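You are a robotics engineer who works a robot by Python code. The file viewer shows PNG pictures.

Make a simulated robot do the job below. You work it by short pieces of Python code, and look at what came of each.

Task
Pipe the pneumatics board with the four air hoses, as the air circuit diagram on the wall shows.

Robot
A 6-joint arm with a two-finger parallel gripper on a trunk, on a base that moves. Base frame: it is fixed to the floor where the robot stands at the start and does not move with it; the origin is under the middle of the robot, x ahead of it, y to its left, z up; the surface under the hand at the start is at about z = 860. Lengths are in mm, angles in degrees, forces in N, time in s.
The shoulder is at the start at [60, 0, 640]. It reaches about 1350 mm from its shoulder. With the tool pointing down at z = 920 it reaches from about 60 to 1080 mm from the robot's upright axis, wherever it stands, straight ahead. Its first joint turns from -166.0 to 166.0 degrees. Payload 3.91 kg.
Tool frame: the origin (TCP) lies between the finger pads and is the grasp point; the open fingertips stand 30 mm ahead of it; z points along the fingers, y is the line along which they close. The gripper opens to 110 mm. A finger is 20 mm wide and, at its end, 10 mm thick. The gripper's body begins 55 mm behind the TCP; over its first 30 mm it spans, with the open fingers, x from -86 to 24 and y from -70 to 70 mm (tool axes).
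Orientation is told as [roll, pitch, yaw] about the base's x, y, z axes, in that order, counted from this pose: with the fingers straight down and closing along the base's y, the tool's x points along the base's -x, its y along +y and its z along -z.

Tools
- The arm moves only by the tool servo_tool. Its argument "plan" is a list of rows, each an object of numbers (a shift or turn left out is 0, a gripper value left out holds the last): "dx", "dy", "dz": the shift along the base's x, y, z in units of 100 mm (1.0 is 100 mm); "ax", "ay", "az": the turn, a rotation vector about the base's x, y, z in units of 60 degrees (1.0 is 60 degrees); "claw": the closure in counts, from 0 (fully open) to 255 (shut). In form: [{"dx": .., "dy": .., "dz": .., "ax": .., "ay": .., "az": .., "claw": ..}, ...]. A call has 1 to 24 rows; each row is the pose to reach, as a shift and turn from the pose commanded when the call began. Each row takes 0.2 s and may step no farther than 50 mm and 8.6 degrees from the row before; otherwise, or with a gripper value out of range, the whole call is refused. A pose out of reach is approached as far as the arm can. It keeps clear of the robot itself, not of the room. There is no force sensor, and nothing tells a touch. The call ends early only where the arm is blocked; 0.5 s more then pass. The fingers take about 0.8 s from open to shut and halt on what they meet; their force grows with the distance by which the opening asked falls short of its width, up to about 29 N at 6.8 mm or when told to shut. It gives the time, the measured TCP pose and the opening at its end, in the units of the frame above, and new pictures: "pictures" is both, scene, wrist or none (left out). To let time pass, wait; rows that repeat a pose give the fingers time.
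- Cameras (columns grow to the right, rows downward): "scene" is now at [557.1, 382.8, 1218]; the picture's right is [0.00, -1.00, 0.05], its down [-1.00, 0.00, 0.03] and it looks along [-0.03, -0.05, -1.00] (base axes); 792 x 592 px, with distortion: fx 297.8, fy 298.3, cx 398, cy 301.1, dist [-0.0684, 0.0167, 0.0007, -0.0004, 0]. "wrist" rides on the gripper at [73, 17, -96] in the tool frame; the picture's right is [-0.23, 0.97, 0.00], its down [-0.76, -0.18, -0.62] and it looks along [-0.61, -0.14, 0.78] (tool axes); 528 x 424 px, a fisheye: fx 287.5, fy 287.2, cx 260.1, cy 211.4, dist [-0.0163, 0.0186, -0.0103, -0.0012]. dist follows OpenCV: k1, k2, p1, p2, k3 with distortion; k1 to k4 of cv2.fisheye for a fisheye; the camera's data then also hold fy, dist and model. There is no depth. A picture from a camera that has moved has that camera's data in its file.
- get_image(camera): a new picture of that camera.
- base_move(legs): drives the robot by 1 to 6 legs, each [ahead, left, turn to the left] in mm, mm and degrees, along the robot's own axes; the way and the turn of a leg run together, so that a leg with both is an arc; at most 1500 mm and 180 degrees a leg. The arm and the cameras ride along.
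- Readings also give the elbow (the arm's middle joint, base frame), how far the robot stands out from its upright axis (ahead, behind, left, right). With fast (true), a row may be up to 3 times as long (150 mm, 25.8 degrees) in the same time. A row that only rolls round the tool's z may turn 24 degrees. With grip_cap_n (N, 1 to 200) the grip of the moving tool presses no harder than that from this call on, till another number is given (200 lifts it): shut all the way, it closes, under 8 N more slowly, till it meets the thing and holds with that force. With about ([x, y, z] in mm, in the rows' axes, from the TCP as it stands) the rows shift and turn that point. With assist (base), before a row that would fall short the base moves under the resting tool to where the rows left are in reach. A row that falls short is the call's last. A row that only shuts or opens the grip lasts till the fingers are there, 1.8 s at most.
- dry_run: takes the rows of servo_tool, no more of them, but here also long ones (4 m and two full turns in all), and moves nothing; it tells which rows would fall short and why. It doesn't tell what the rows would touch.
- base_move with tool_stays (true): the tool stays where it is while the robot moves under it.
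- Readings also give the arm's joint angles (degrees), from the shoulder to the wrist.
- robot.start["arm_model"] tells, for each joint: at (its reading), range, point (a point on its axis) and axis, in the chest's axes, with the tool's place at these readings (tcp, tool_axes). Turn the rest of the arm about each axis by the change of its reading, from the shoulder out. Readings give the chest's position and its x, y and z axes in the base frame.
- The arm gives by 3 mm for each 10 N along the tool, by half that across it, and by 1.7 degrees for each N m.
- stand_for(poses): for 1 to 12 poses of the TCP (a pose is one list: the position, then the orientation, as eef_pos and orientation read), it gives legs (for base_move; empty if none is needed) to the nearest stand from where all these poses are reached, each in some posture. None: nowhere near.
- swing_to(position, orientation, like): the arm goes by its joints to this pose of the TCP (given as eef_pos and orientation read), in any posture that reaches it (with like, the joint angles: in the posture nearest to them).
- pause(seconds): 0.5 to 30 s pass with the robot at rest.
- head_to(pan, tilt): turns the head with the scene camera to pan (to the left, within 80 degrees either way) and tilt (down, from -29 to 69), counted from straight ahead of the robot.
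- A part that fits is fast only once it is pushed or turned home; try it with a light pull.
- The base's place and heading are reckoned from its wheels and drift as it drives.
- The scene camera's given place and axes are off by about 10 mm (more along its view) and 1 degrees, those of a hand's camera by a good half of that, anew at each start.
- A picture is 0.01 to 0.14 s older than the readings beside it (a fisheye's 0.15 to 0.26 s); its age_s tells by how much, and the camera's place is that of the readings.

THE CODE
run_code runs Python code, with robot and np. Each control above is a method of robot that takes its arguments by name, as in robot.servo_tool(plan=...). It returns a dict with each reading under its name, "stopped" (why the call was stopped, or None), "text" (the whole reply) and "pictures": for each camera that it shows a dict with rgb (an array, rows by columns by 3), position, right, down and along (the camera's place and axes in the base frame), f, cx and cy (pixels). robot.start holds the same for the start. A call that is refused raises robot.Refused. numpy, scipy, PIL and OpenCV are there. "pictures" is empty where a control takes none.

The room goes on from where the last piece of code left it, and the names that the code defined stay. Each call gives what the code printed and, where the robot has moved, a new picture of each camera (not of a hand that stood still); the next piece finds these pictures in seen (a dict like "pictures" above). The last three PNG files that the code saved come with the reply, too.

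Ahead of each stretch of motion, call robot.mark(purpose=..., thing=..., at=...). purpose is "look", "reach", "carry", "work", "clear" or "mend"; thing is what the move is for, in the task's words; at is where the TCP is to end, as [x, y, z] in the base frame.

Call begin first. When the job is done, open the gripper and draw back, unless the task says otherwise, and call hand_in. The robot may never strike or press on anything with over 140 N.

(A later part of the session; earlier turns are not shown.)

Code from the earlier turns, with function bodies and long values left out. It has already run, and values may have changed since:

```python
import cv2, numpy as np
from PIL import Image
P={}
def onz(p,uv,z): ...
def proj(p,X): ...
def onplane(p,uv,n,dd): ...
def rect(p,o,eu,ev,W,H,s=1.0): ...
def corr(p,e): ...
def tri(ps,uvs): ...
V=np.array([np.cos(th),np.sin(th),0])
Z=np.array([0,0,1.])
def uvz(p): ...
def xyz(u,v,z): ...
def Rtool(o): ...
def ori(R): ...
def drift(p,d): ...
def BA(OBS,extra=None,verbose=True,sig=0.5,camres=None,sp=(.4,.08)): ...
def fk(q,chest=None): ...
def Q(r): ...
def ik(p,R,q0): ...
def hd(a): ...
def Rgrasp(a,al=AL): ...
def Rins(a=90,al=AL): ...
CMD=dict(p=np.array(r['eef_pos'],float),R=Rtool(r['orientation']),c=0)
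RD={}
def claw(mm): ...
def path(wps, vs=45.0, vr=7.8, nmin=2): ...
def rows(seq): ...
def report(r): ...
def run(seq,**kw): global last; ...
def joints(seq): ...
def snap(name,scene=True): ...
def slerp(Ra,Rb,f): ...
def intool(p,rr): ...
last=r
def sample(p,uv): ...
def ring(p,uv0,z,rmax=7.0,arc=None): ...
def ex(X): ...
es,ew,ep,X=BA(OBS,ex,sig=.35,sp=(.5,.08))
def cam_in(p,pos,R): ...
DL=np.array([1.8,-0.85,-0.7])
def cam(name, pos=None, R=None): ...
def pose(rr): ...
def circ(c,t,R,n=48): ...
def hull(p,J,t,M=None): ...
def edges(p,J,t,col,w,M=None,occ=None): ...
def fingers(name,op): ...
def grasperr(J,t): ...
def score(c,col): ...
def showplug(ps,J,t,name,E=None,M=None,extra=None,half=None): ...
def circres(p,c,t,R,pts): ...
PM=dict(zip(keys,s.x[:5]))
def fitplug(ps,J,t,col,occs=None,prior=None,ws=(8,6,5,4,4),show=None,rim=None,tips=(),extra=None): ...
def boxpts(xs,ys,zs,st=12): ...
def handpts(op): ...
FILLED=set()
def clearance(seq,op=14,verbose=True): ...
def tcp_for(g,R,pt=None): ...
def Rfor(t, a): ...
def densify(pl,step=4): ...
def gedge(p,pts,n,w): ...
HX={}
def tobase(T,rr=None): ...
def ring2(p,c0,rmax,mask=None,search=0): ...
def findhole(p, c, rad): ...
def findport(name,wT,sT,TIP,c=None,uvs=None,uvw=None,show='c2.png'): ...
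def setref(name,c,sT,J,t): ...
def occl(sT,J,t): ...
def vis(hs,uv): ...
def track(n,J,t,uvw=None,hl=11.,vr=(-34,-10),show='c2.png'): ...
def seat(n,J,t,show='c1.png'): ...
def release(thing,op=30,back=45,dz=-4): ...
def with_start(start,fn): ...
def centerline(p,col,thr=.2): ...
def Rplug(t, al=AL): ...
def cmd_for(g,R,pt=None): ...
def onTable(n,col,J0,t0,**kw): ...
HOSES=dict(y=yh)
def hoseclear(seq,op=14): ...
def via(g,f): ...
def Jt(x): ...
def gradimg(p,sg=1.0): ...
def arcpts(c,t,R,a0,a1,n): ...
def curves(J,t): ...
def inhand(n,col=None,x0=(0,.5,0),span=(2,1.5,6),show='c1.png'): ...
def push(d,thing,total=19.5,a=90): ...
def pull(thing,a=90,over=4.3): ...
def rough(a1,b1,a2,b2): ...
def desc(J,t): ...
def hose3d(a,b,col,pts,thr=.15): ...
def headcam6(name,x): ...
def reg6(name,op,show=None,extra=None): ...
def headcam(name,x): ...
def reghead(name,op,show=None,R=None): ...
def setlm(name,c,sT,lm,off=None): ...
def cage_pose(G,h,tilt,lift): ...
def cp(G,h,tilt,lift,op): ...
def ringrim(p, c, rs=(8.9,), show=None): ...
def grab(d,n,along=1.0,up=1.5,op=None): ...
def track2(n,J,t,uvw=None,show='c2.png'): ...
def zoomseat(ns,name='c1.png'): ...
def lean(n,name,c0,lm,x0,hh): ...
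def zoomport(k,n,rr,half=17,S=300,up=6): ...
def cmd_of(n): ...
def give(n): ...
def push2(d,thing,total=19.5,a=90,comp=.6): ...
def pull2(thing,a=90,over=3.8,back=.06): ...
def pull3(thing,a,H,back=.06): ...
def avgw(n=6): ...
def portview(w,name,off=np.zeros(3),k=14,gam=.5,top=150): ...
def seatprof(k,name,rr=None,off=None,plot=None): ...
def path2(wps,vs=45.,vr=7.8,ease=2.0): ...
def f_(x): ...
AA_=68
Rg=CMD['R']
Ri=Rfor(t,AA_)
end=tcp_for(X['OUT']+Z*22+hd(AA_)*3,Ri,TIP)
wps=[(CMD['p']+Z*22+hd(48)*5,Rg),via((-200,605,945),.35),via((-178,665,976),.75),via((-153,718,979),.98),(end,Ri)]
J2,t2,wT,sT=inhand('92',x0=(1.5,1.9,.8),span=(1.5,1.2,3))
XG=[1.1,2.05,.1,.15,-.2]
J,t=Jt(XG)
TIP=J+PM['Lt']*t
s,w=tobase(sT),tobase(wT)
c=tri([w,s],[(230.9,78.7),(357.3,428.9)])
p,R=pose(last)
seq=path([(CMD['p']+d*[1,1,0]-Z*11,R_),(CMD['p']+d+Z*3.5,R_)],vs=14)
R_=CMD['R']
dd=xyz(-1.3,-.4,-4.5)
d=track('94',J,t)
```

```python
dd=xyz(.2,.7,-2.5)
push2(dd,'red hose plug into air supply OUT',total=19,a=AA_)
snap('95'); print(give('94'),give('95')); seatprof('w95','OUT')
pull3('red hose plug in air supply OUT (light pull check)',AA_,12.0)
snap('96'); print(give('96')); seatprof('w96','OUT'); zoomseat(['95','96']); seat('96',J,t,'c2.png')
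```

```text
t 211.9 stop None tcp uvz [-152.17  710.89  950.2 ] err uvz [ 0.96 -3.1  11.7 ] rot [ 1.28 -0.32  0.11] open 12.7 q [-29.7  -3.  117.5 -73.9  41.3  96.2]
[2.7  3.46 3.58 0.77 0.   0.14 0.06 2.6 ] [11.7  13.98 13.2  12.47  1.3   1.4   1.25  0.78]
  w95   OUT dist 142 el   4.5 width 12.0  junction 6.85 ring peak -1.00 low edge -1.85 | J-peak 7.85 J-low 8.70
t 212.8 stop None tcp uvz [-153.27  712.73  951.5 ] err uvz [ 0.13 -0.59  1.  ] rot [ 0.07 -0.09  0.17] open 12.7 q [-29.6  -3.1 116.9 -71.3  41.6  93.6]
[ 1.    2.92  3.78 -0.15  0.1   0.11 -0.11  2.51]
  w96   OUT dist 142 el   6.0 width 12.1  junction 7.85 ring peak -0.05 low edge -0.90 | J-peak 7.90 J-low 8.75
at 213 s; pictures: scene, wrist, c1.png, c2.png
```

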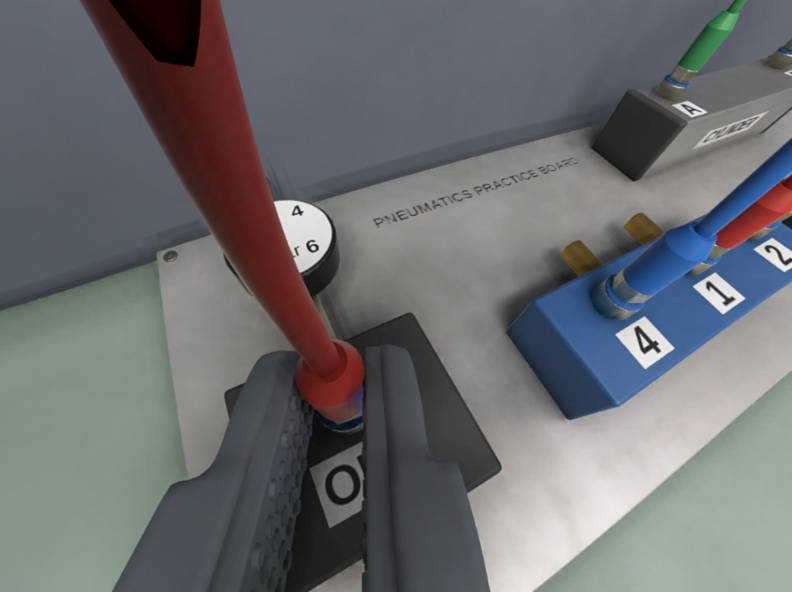

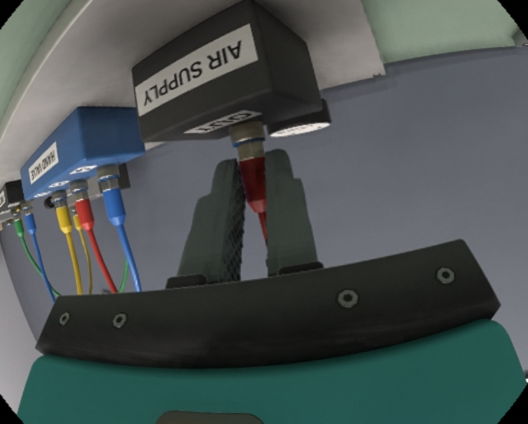

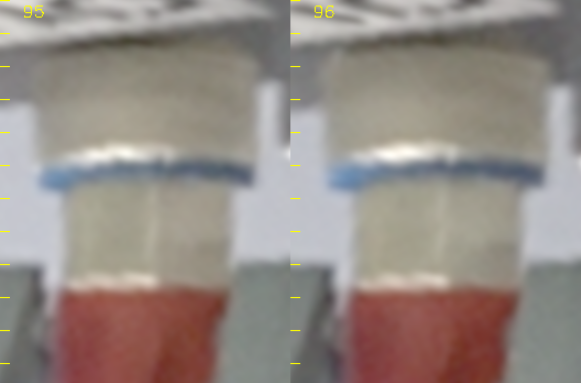

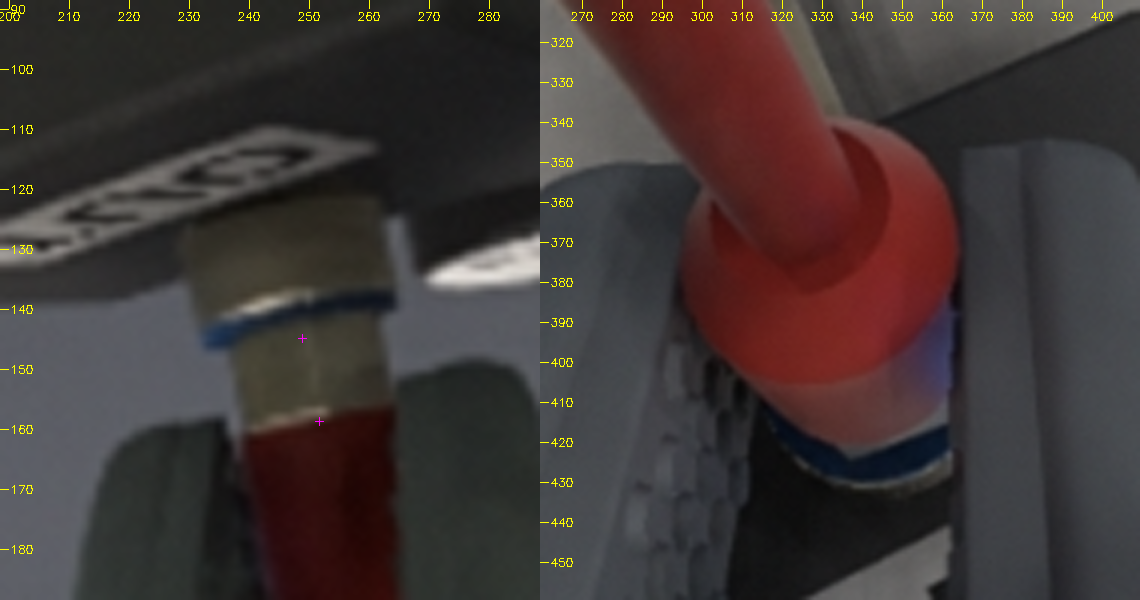

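```python
FILLED.add('OUT')
robot.mark(purpose='work',thing='red hose plug in air supply OUT (light pull check)',at=[float(v) for v in CMD['p']+Z*2.5])
run([(CMD['p']+Z*2.5-hd(AA_)*.2,CMD['R'],255.)])
snap('97'); print(give('97')); P['w97a']=avgw(8)
for n in ['OUT','p4','p1','p2']: seatprof('w97a',n)
w=tobase(cam('w97a'))
Image.fromarray(np.hstack([portview(w,n,-2*Z-2*V,k=11) for n in ['OUT','p4','p1','p2']])).save('c1.png')
```

```text
t 213.3 stop None tcp uvz [-153.33  712.86  951.6 ] err uvz [ 0.15 -0.28 -1.4 ] rot [-0.41  0.06  0.18] open 12.7 q [-29.6  -3.1 116.8 -70.8  41.7  93.1]
[-1.4   0.19  1.39 -1.7  -0.4  -0.17 -0.27  2.95]
 w97a   OUT dist 142 el   6.4 width 12.0  junction 7.85 ring peak -0.10 low edge -0.95 | J-peak 7.95 J-low 8.80
 w97a    p4 dist 218 el   5.5 width 13.4  junction 8.40 ring peak 0.10 low edge -1.05 | J-peak 8.30 J-low 9.45
 w97a    p1 dist 266 el   4.5 width 13.1  junction 8.35 ring peak 0.00 low edge -1.20 | J-peak 8.35 J-low 9.55
 w97a    p2 dist 317 el   3.8 width 12.6  junction 8.05 ring peak 0.15 low edge -1.35 | J-peak 7.90 J-low 9.40
at 213 s; pictures: scene, wrist, c1.png
```

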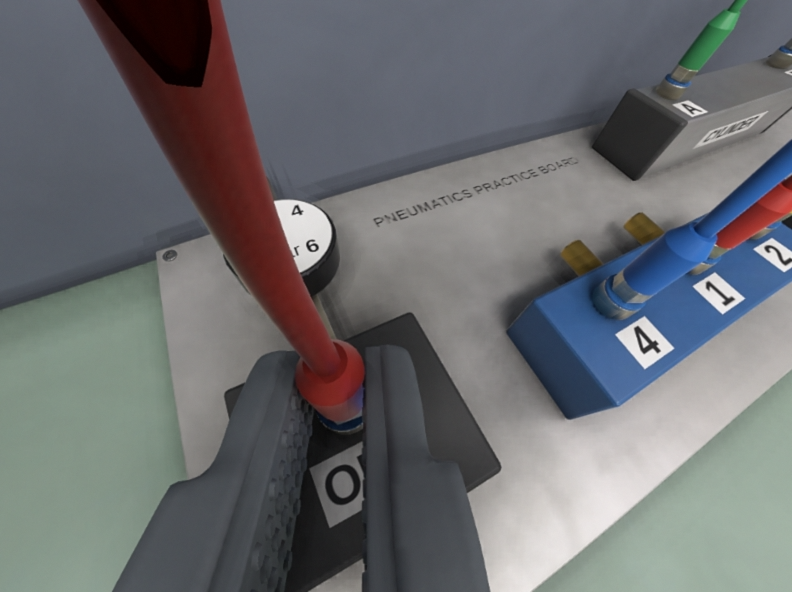

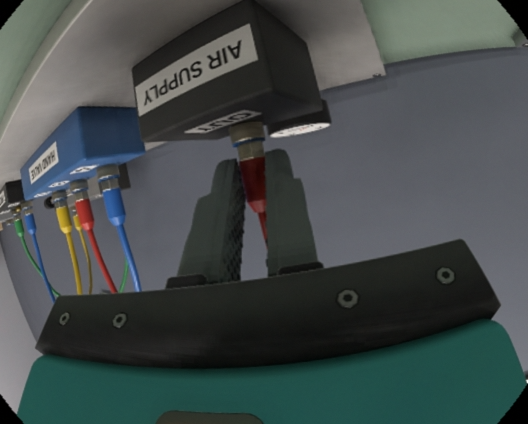

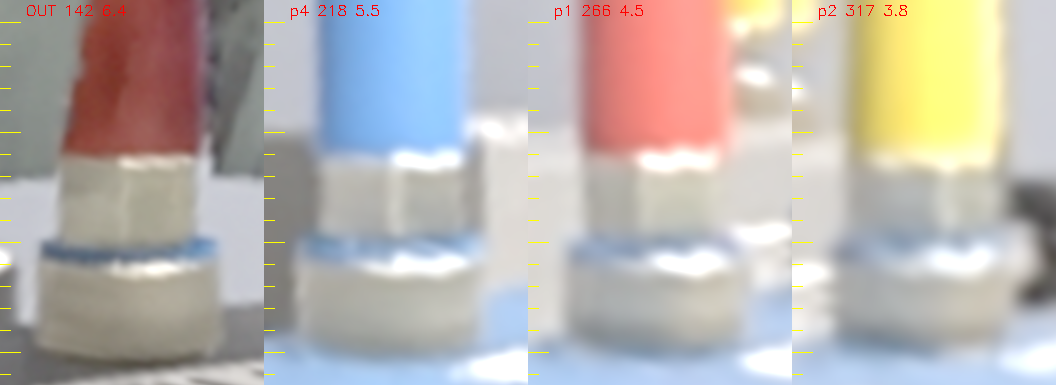

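```python
p1=CMD['p']; R_=CMD['R']; pn=p1-Z*3.5+hd(AA_)*.3
pre=[(pn,R_,255.),(pn,R_,255.),(pn,R_,claw(30)),(pn,R_,claw(30))]
w1=(pn-hd(AA_)*45+Z*8,R_,claw(34)); w2=(pn-hd(AA_)*110+Z*22,R_,claw(60))
Rf_=Rins(62,np.radians(36)); w3=(xyz(-200,535,1015),Rf_,0.)
seq=pre+with_start(pre[-1],lambda:path2([w1,w2,w3],vs=32))
q=joints(seq); clearance(seq[:7],34); clearance(seq[7:],110); print(np.round([np.r_[uvz(s_[0]),s_[2]] for s_ in seq]))
print(robot.dry_run(plan=rows(seq))['text'])
robot.mark(purpose='clear',thing='red hose plug in air supply OUT',at=[float(v) for v in w3[0]])
run(seq); snap('98'); P['w98a']=avgw(8)
Image.fromarray(P['w98a']['rgb'][::-1,::-1]).resize((1320,1060),Image.LANCZOS).save('c1.png')
```

```text
rows 12 qmin [-46. -15. 117. -72.  42.  90.] qmax [-30.  -2. 121. -57.  65.  95.] max step [3. 2. 1. 4. 5. 2.]
clear: finger-portOUT 5@0, finger-supply 13@0, finger-gauge 15@0, wcam-table 43@0, body-supply 49@0, finger-board 52@0, wcam-board 53@0, body-portOUT 61@0
clear: wcam-table 62@0, finger-supply 68@0, finger-board 75@0, finger-table 82@0, finger-portOUT 98@0, finger-valve 107@0, body-table 112@0, finger-gauge 114@0
[[-153.  713.  950.  255.]
 [-153.  713.  950.  255.]
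 [-153.  713.  950.  185.]
 [-153.  713.  950.  185.]
 [-158.  702.  952.  183.]
 [-168.  676.  957.  177.]
 [-180.  647.  962.  152.]
 [-192.  619.  969.  124.]
 [-200.  591.  980.   84.]
 [-202.  563.  995.   43.]
 [-201.  543. 1009.   12.]
 [-200.  535. 1015.    0.]]
every row is in reach
t 216.3 stop None tcp uvz [-200.39  534.82 1018.2 ] err uvz [-0.39 -0.18  3.2 ] rot [ 0.06 -0.1   0.06] open 110.3 q [-45.7 -15.3 119.  -56.5  64.8  89.2]
at 216 s; pictures: scene, wrist, c1.png
```

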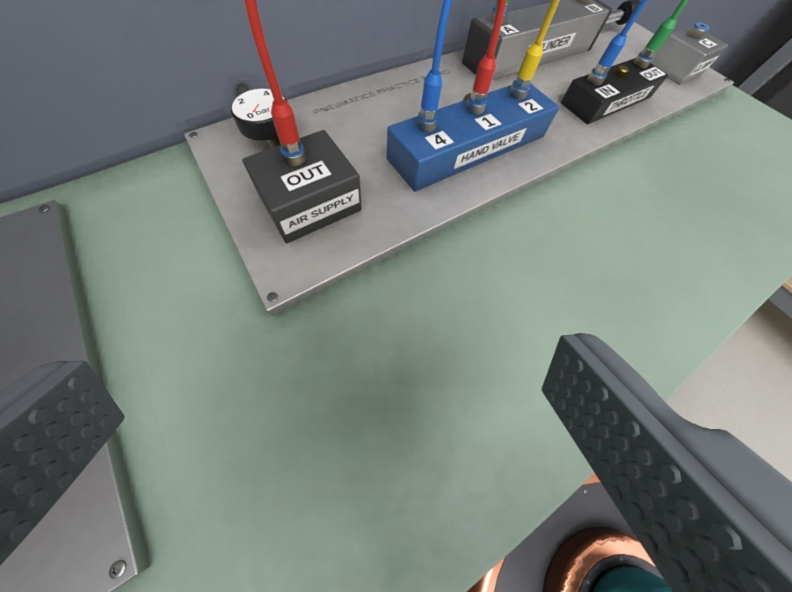

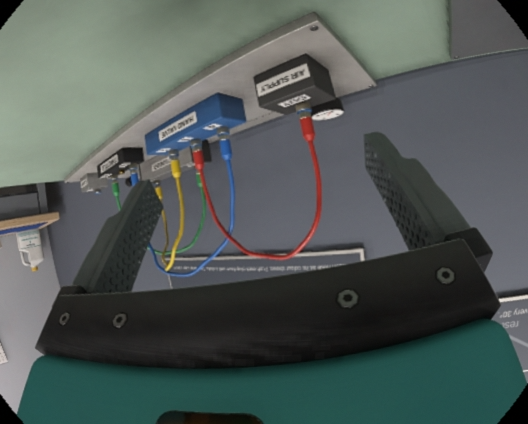

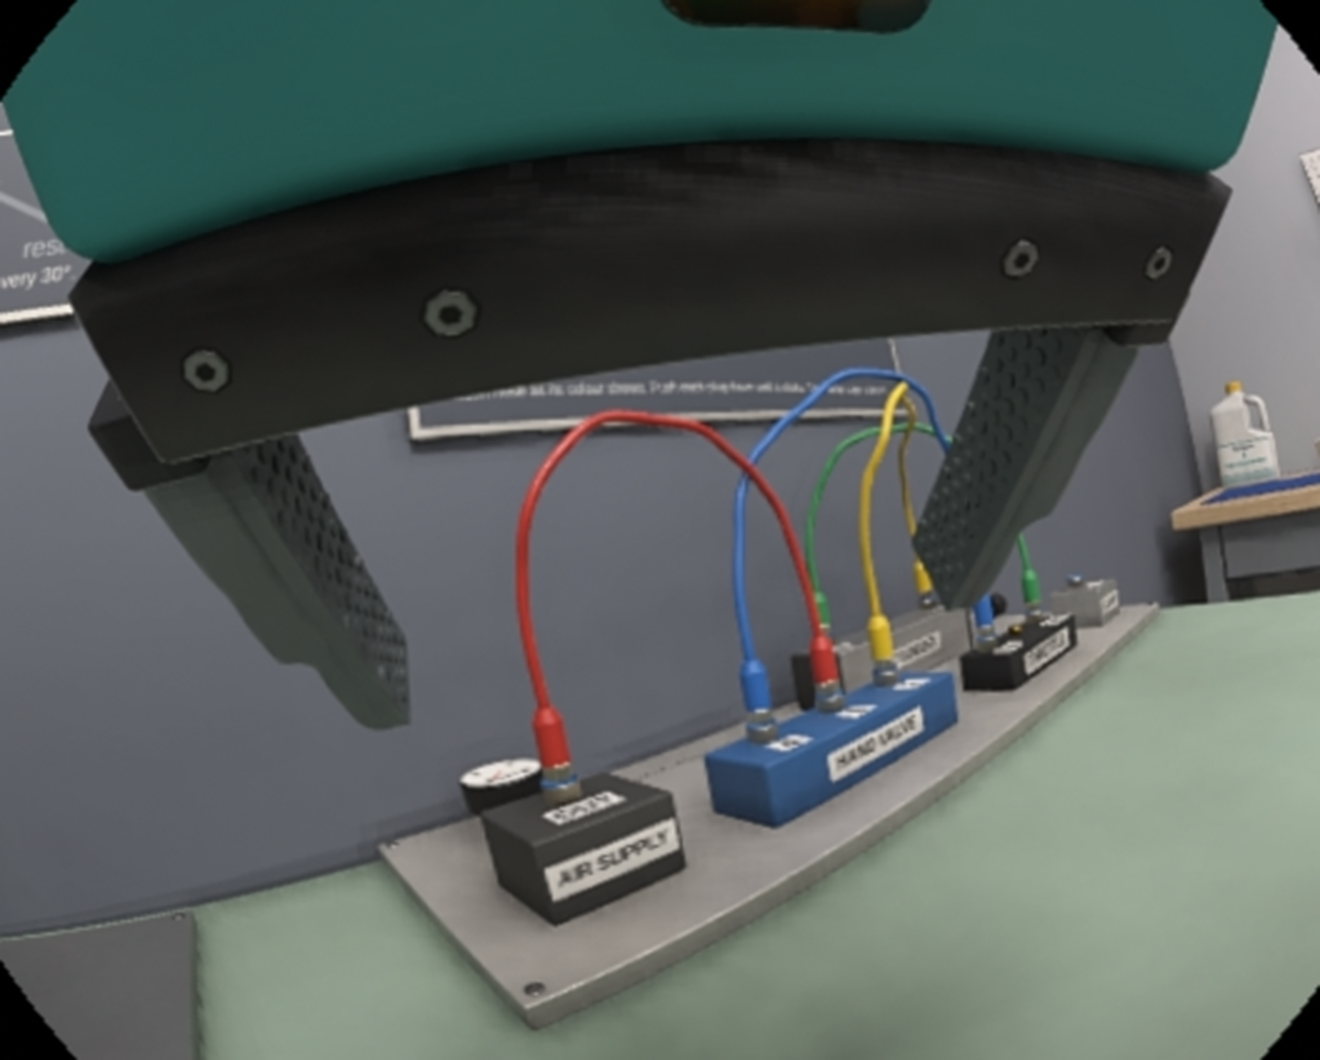

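```python
P['s98a']=dict(P['s98']); P['s98a']['rgb']=np.mean([robot.get_image(camera='scene')['pictures']['scene']['rgb'].astype(float) for i in range(6)],0).round().astype(np.uint8)
w=tobase(cam('w98a'))
s83=tobase(headcam('s83',HX['s83']),RD['w83'])
row1=np.hstack([portview(w,n,-2*Z-2*V,k=10,top=190) for n in ['OUT','p4','p1','p2']]+[portview(s83,n,-2*Z-2*V,k=10,top=230) for n in ['IN','fOUT']])
Image.fromarray(row1).save('c1.png')
Image.fromarray(P['s98a']['rgb'][0:250,220:740]).resize((1560,750),Image.LANCZOS).save('c2.png')
for n in ['OUT','p4','p1','p2']: seatprof('w98a',n)
import os; print([f for f in os.listdir('.') if f.endswith('.png')])
ims=[cv2.resize(P[k]['rgb'],(396,296)) for k in ['s0','s1','s2','s3','s4','s5']]
Image.fromarray(np.vstack([np.hstack(ims[:3]),np.hstack(ims[3:])])).save('c3.png')
```

```text
w98a   OUT dist 334 el  16.3 width 13.5  junction 9.75 ring peak 2.50 low edge 0.55 | J-peak 7.25 J-low 9.20
 w98a    p4 dist 387 el  14.8 width 13.8  junction 10.55 ring peak 2.45 low edge 0.90 | J-peak 8.10 J-low 9.65
 w98a    p1 dist 424 el  13.5 width 14.4  junction 10.00 ring peak 2.65 low edge 1.55 | J-peak 7.35 J-low 8.45
 w98a    p2 dist 464 el  12.3 width 13.5  junction 9.65 ring peak 2.60 low edge 2.60 | J-peak 7.05 J-low 7.05
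['wall.png', 'top.png', 'c2.png', 'c1.png', 'c3.png']
at 216 s; pictures: c1.png, c2.png, c3.png
```

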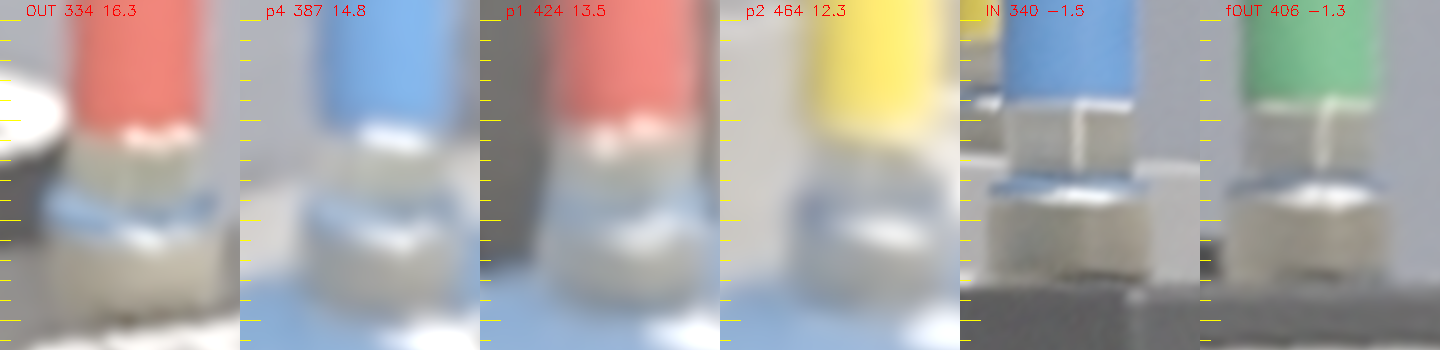

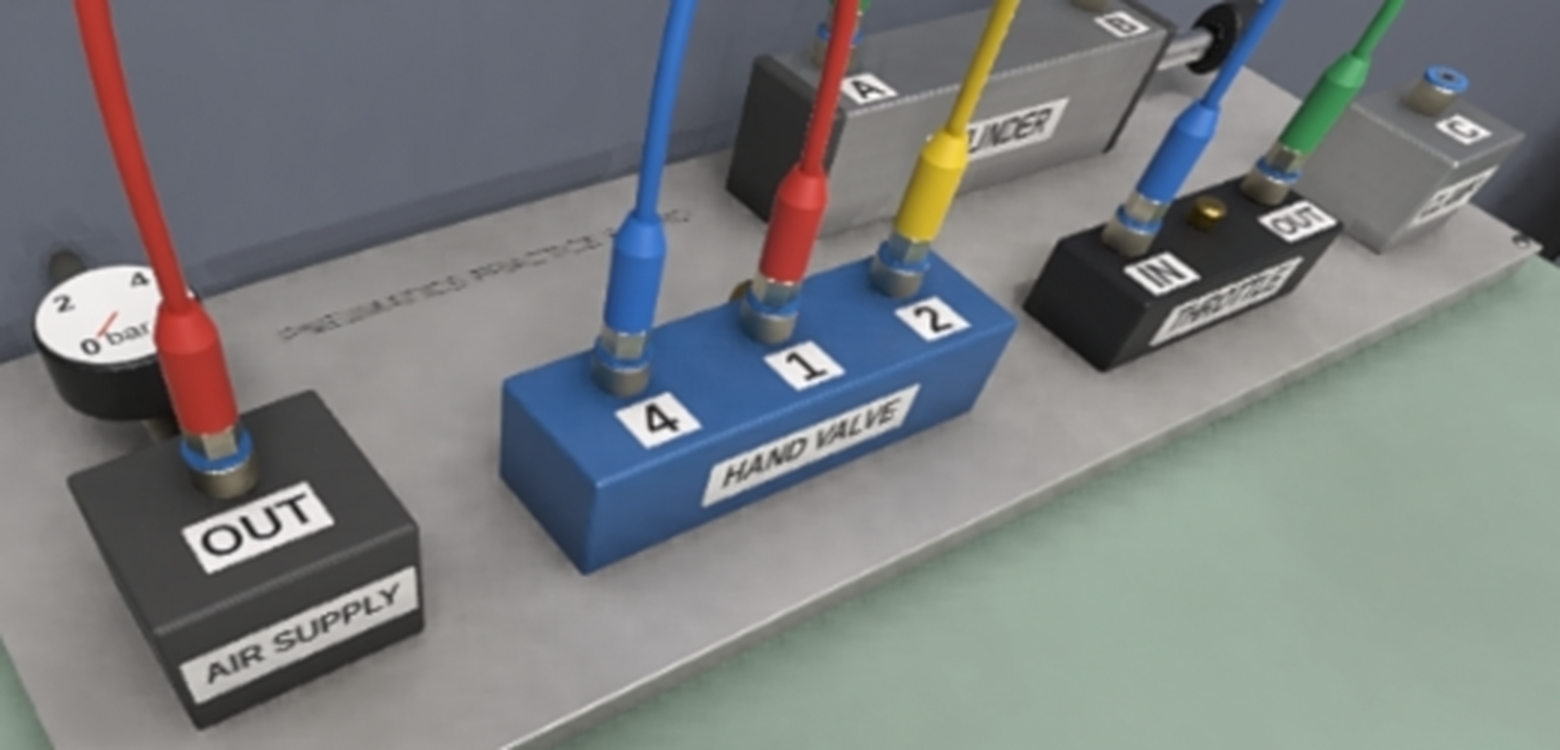

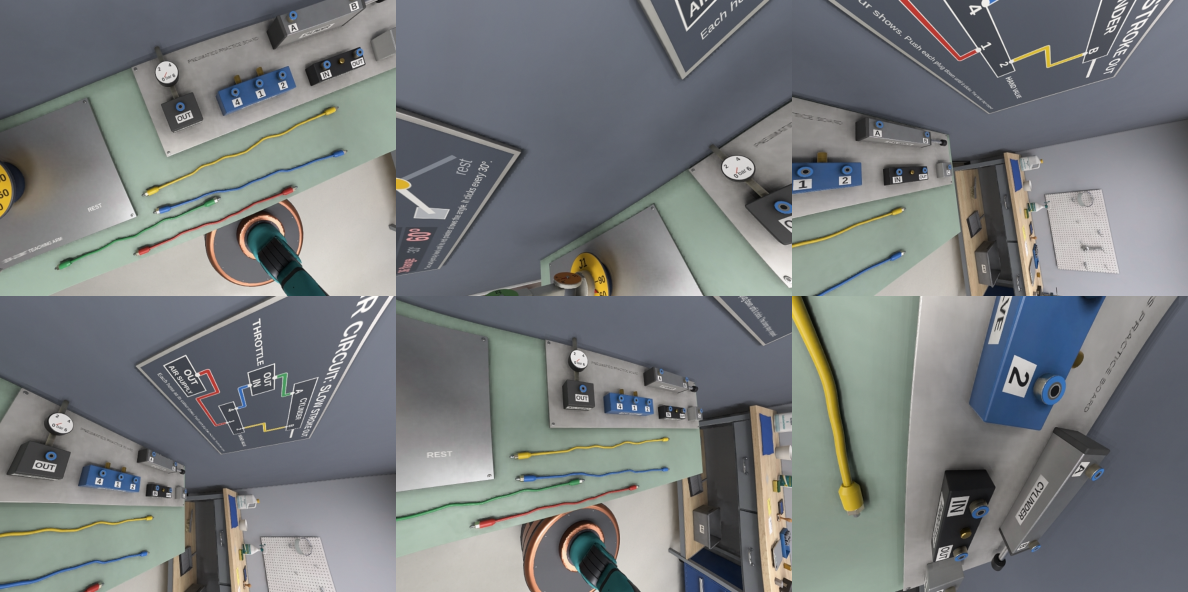

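```python
Image.open('wall.png').save('c1.png')
```

```text
at 216 s; pictures: c1.png
```

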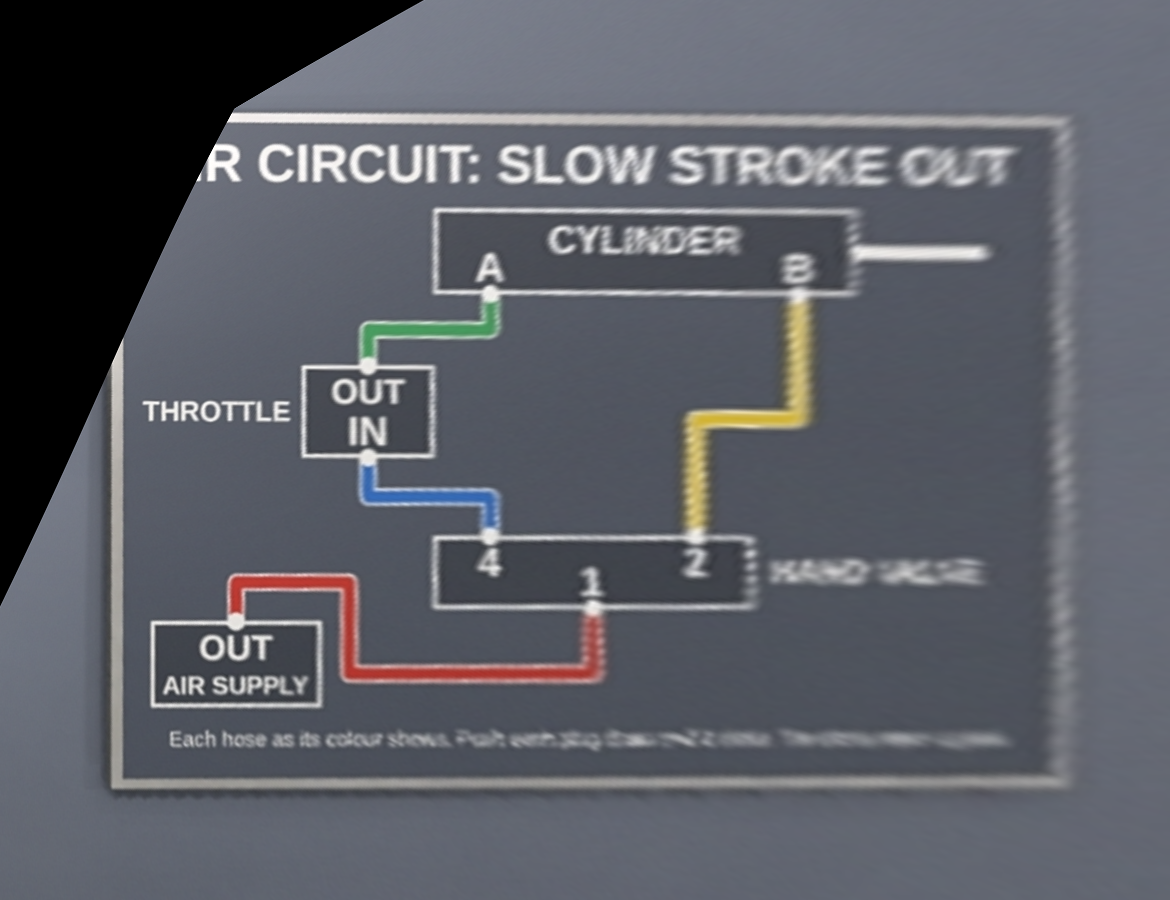

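Request:
hand_in()

```text
Handed in.
```

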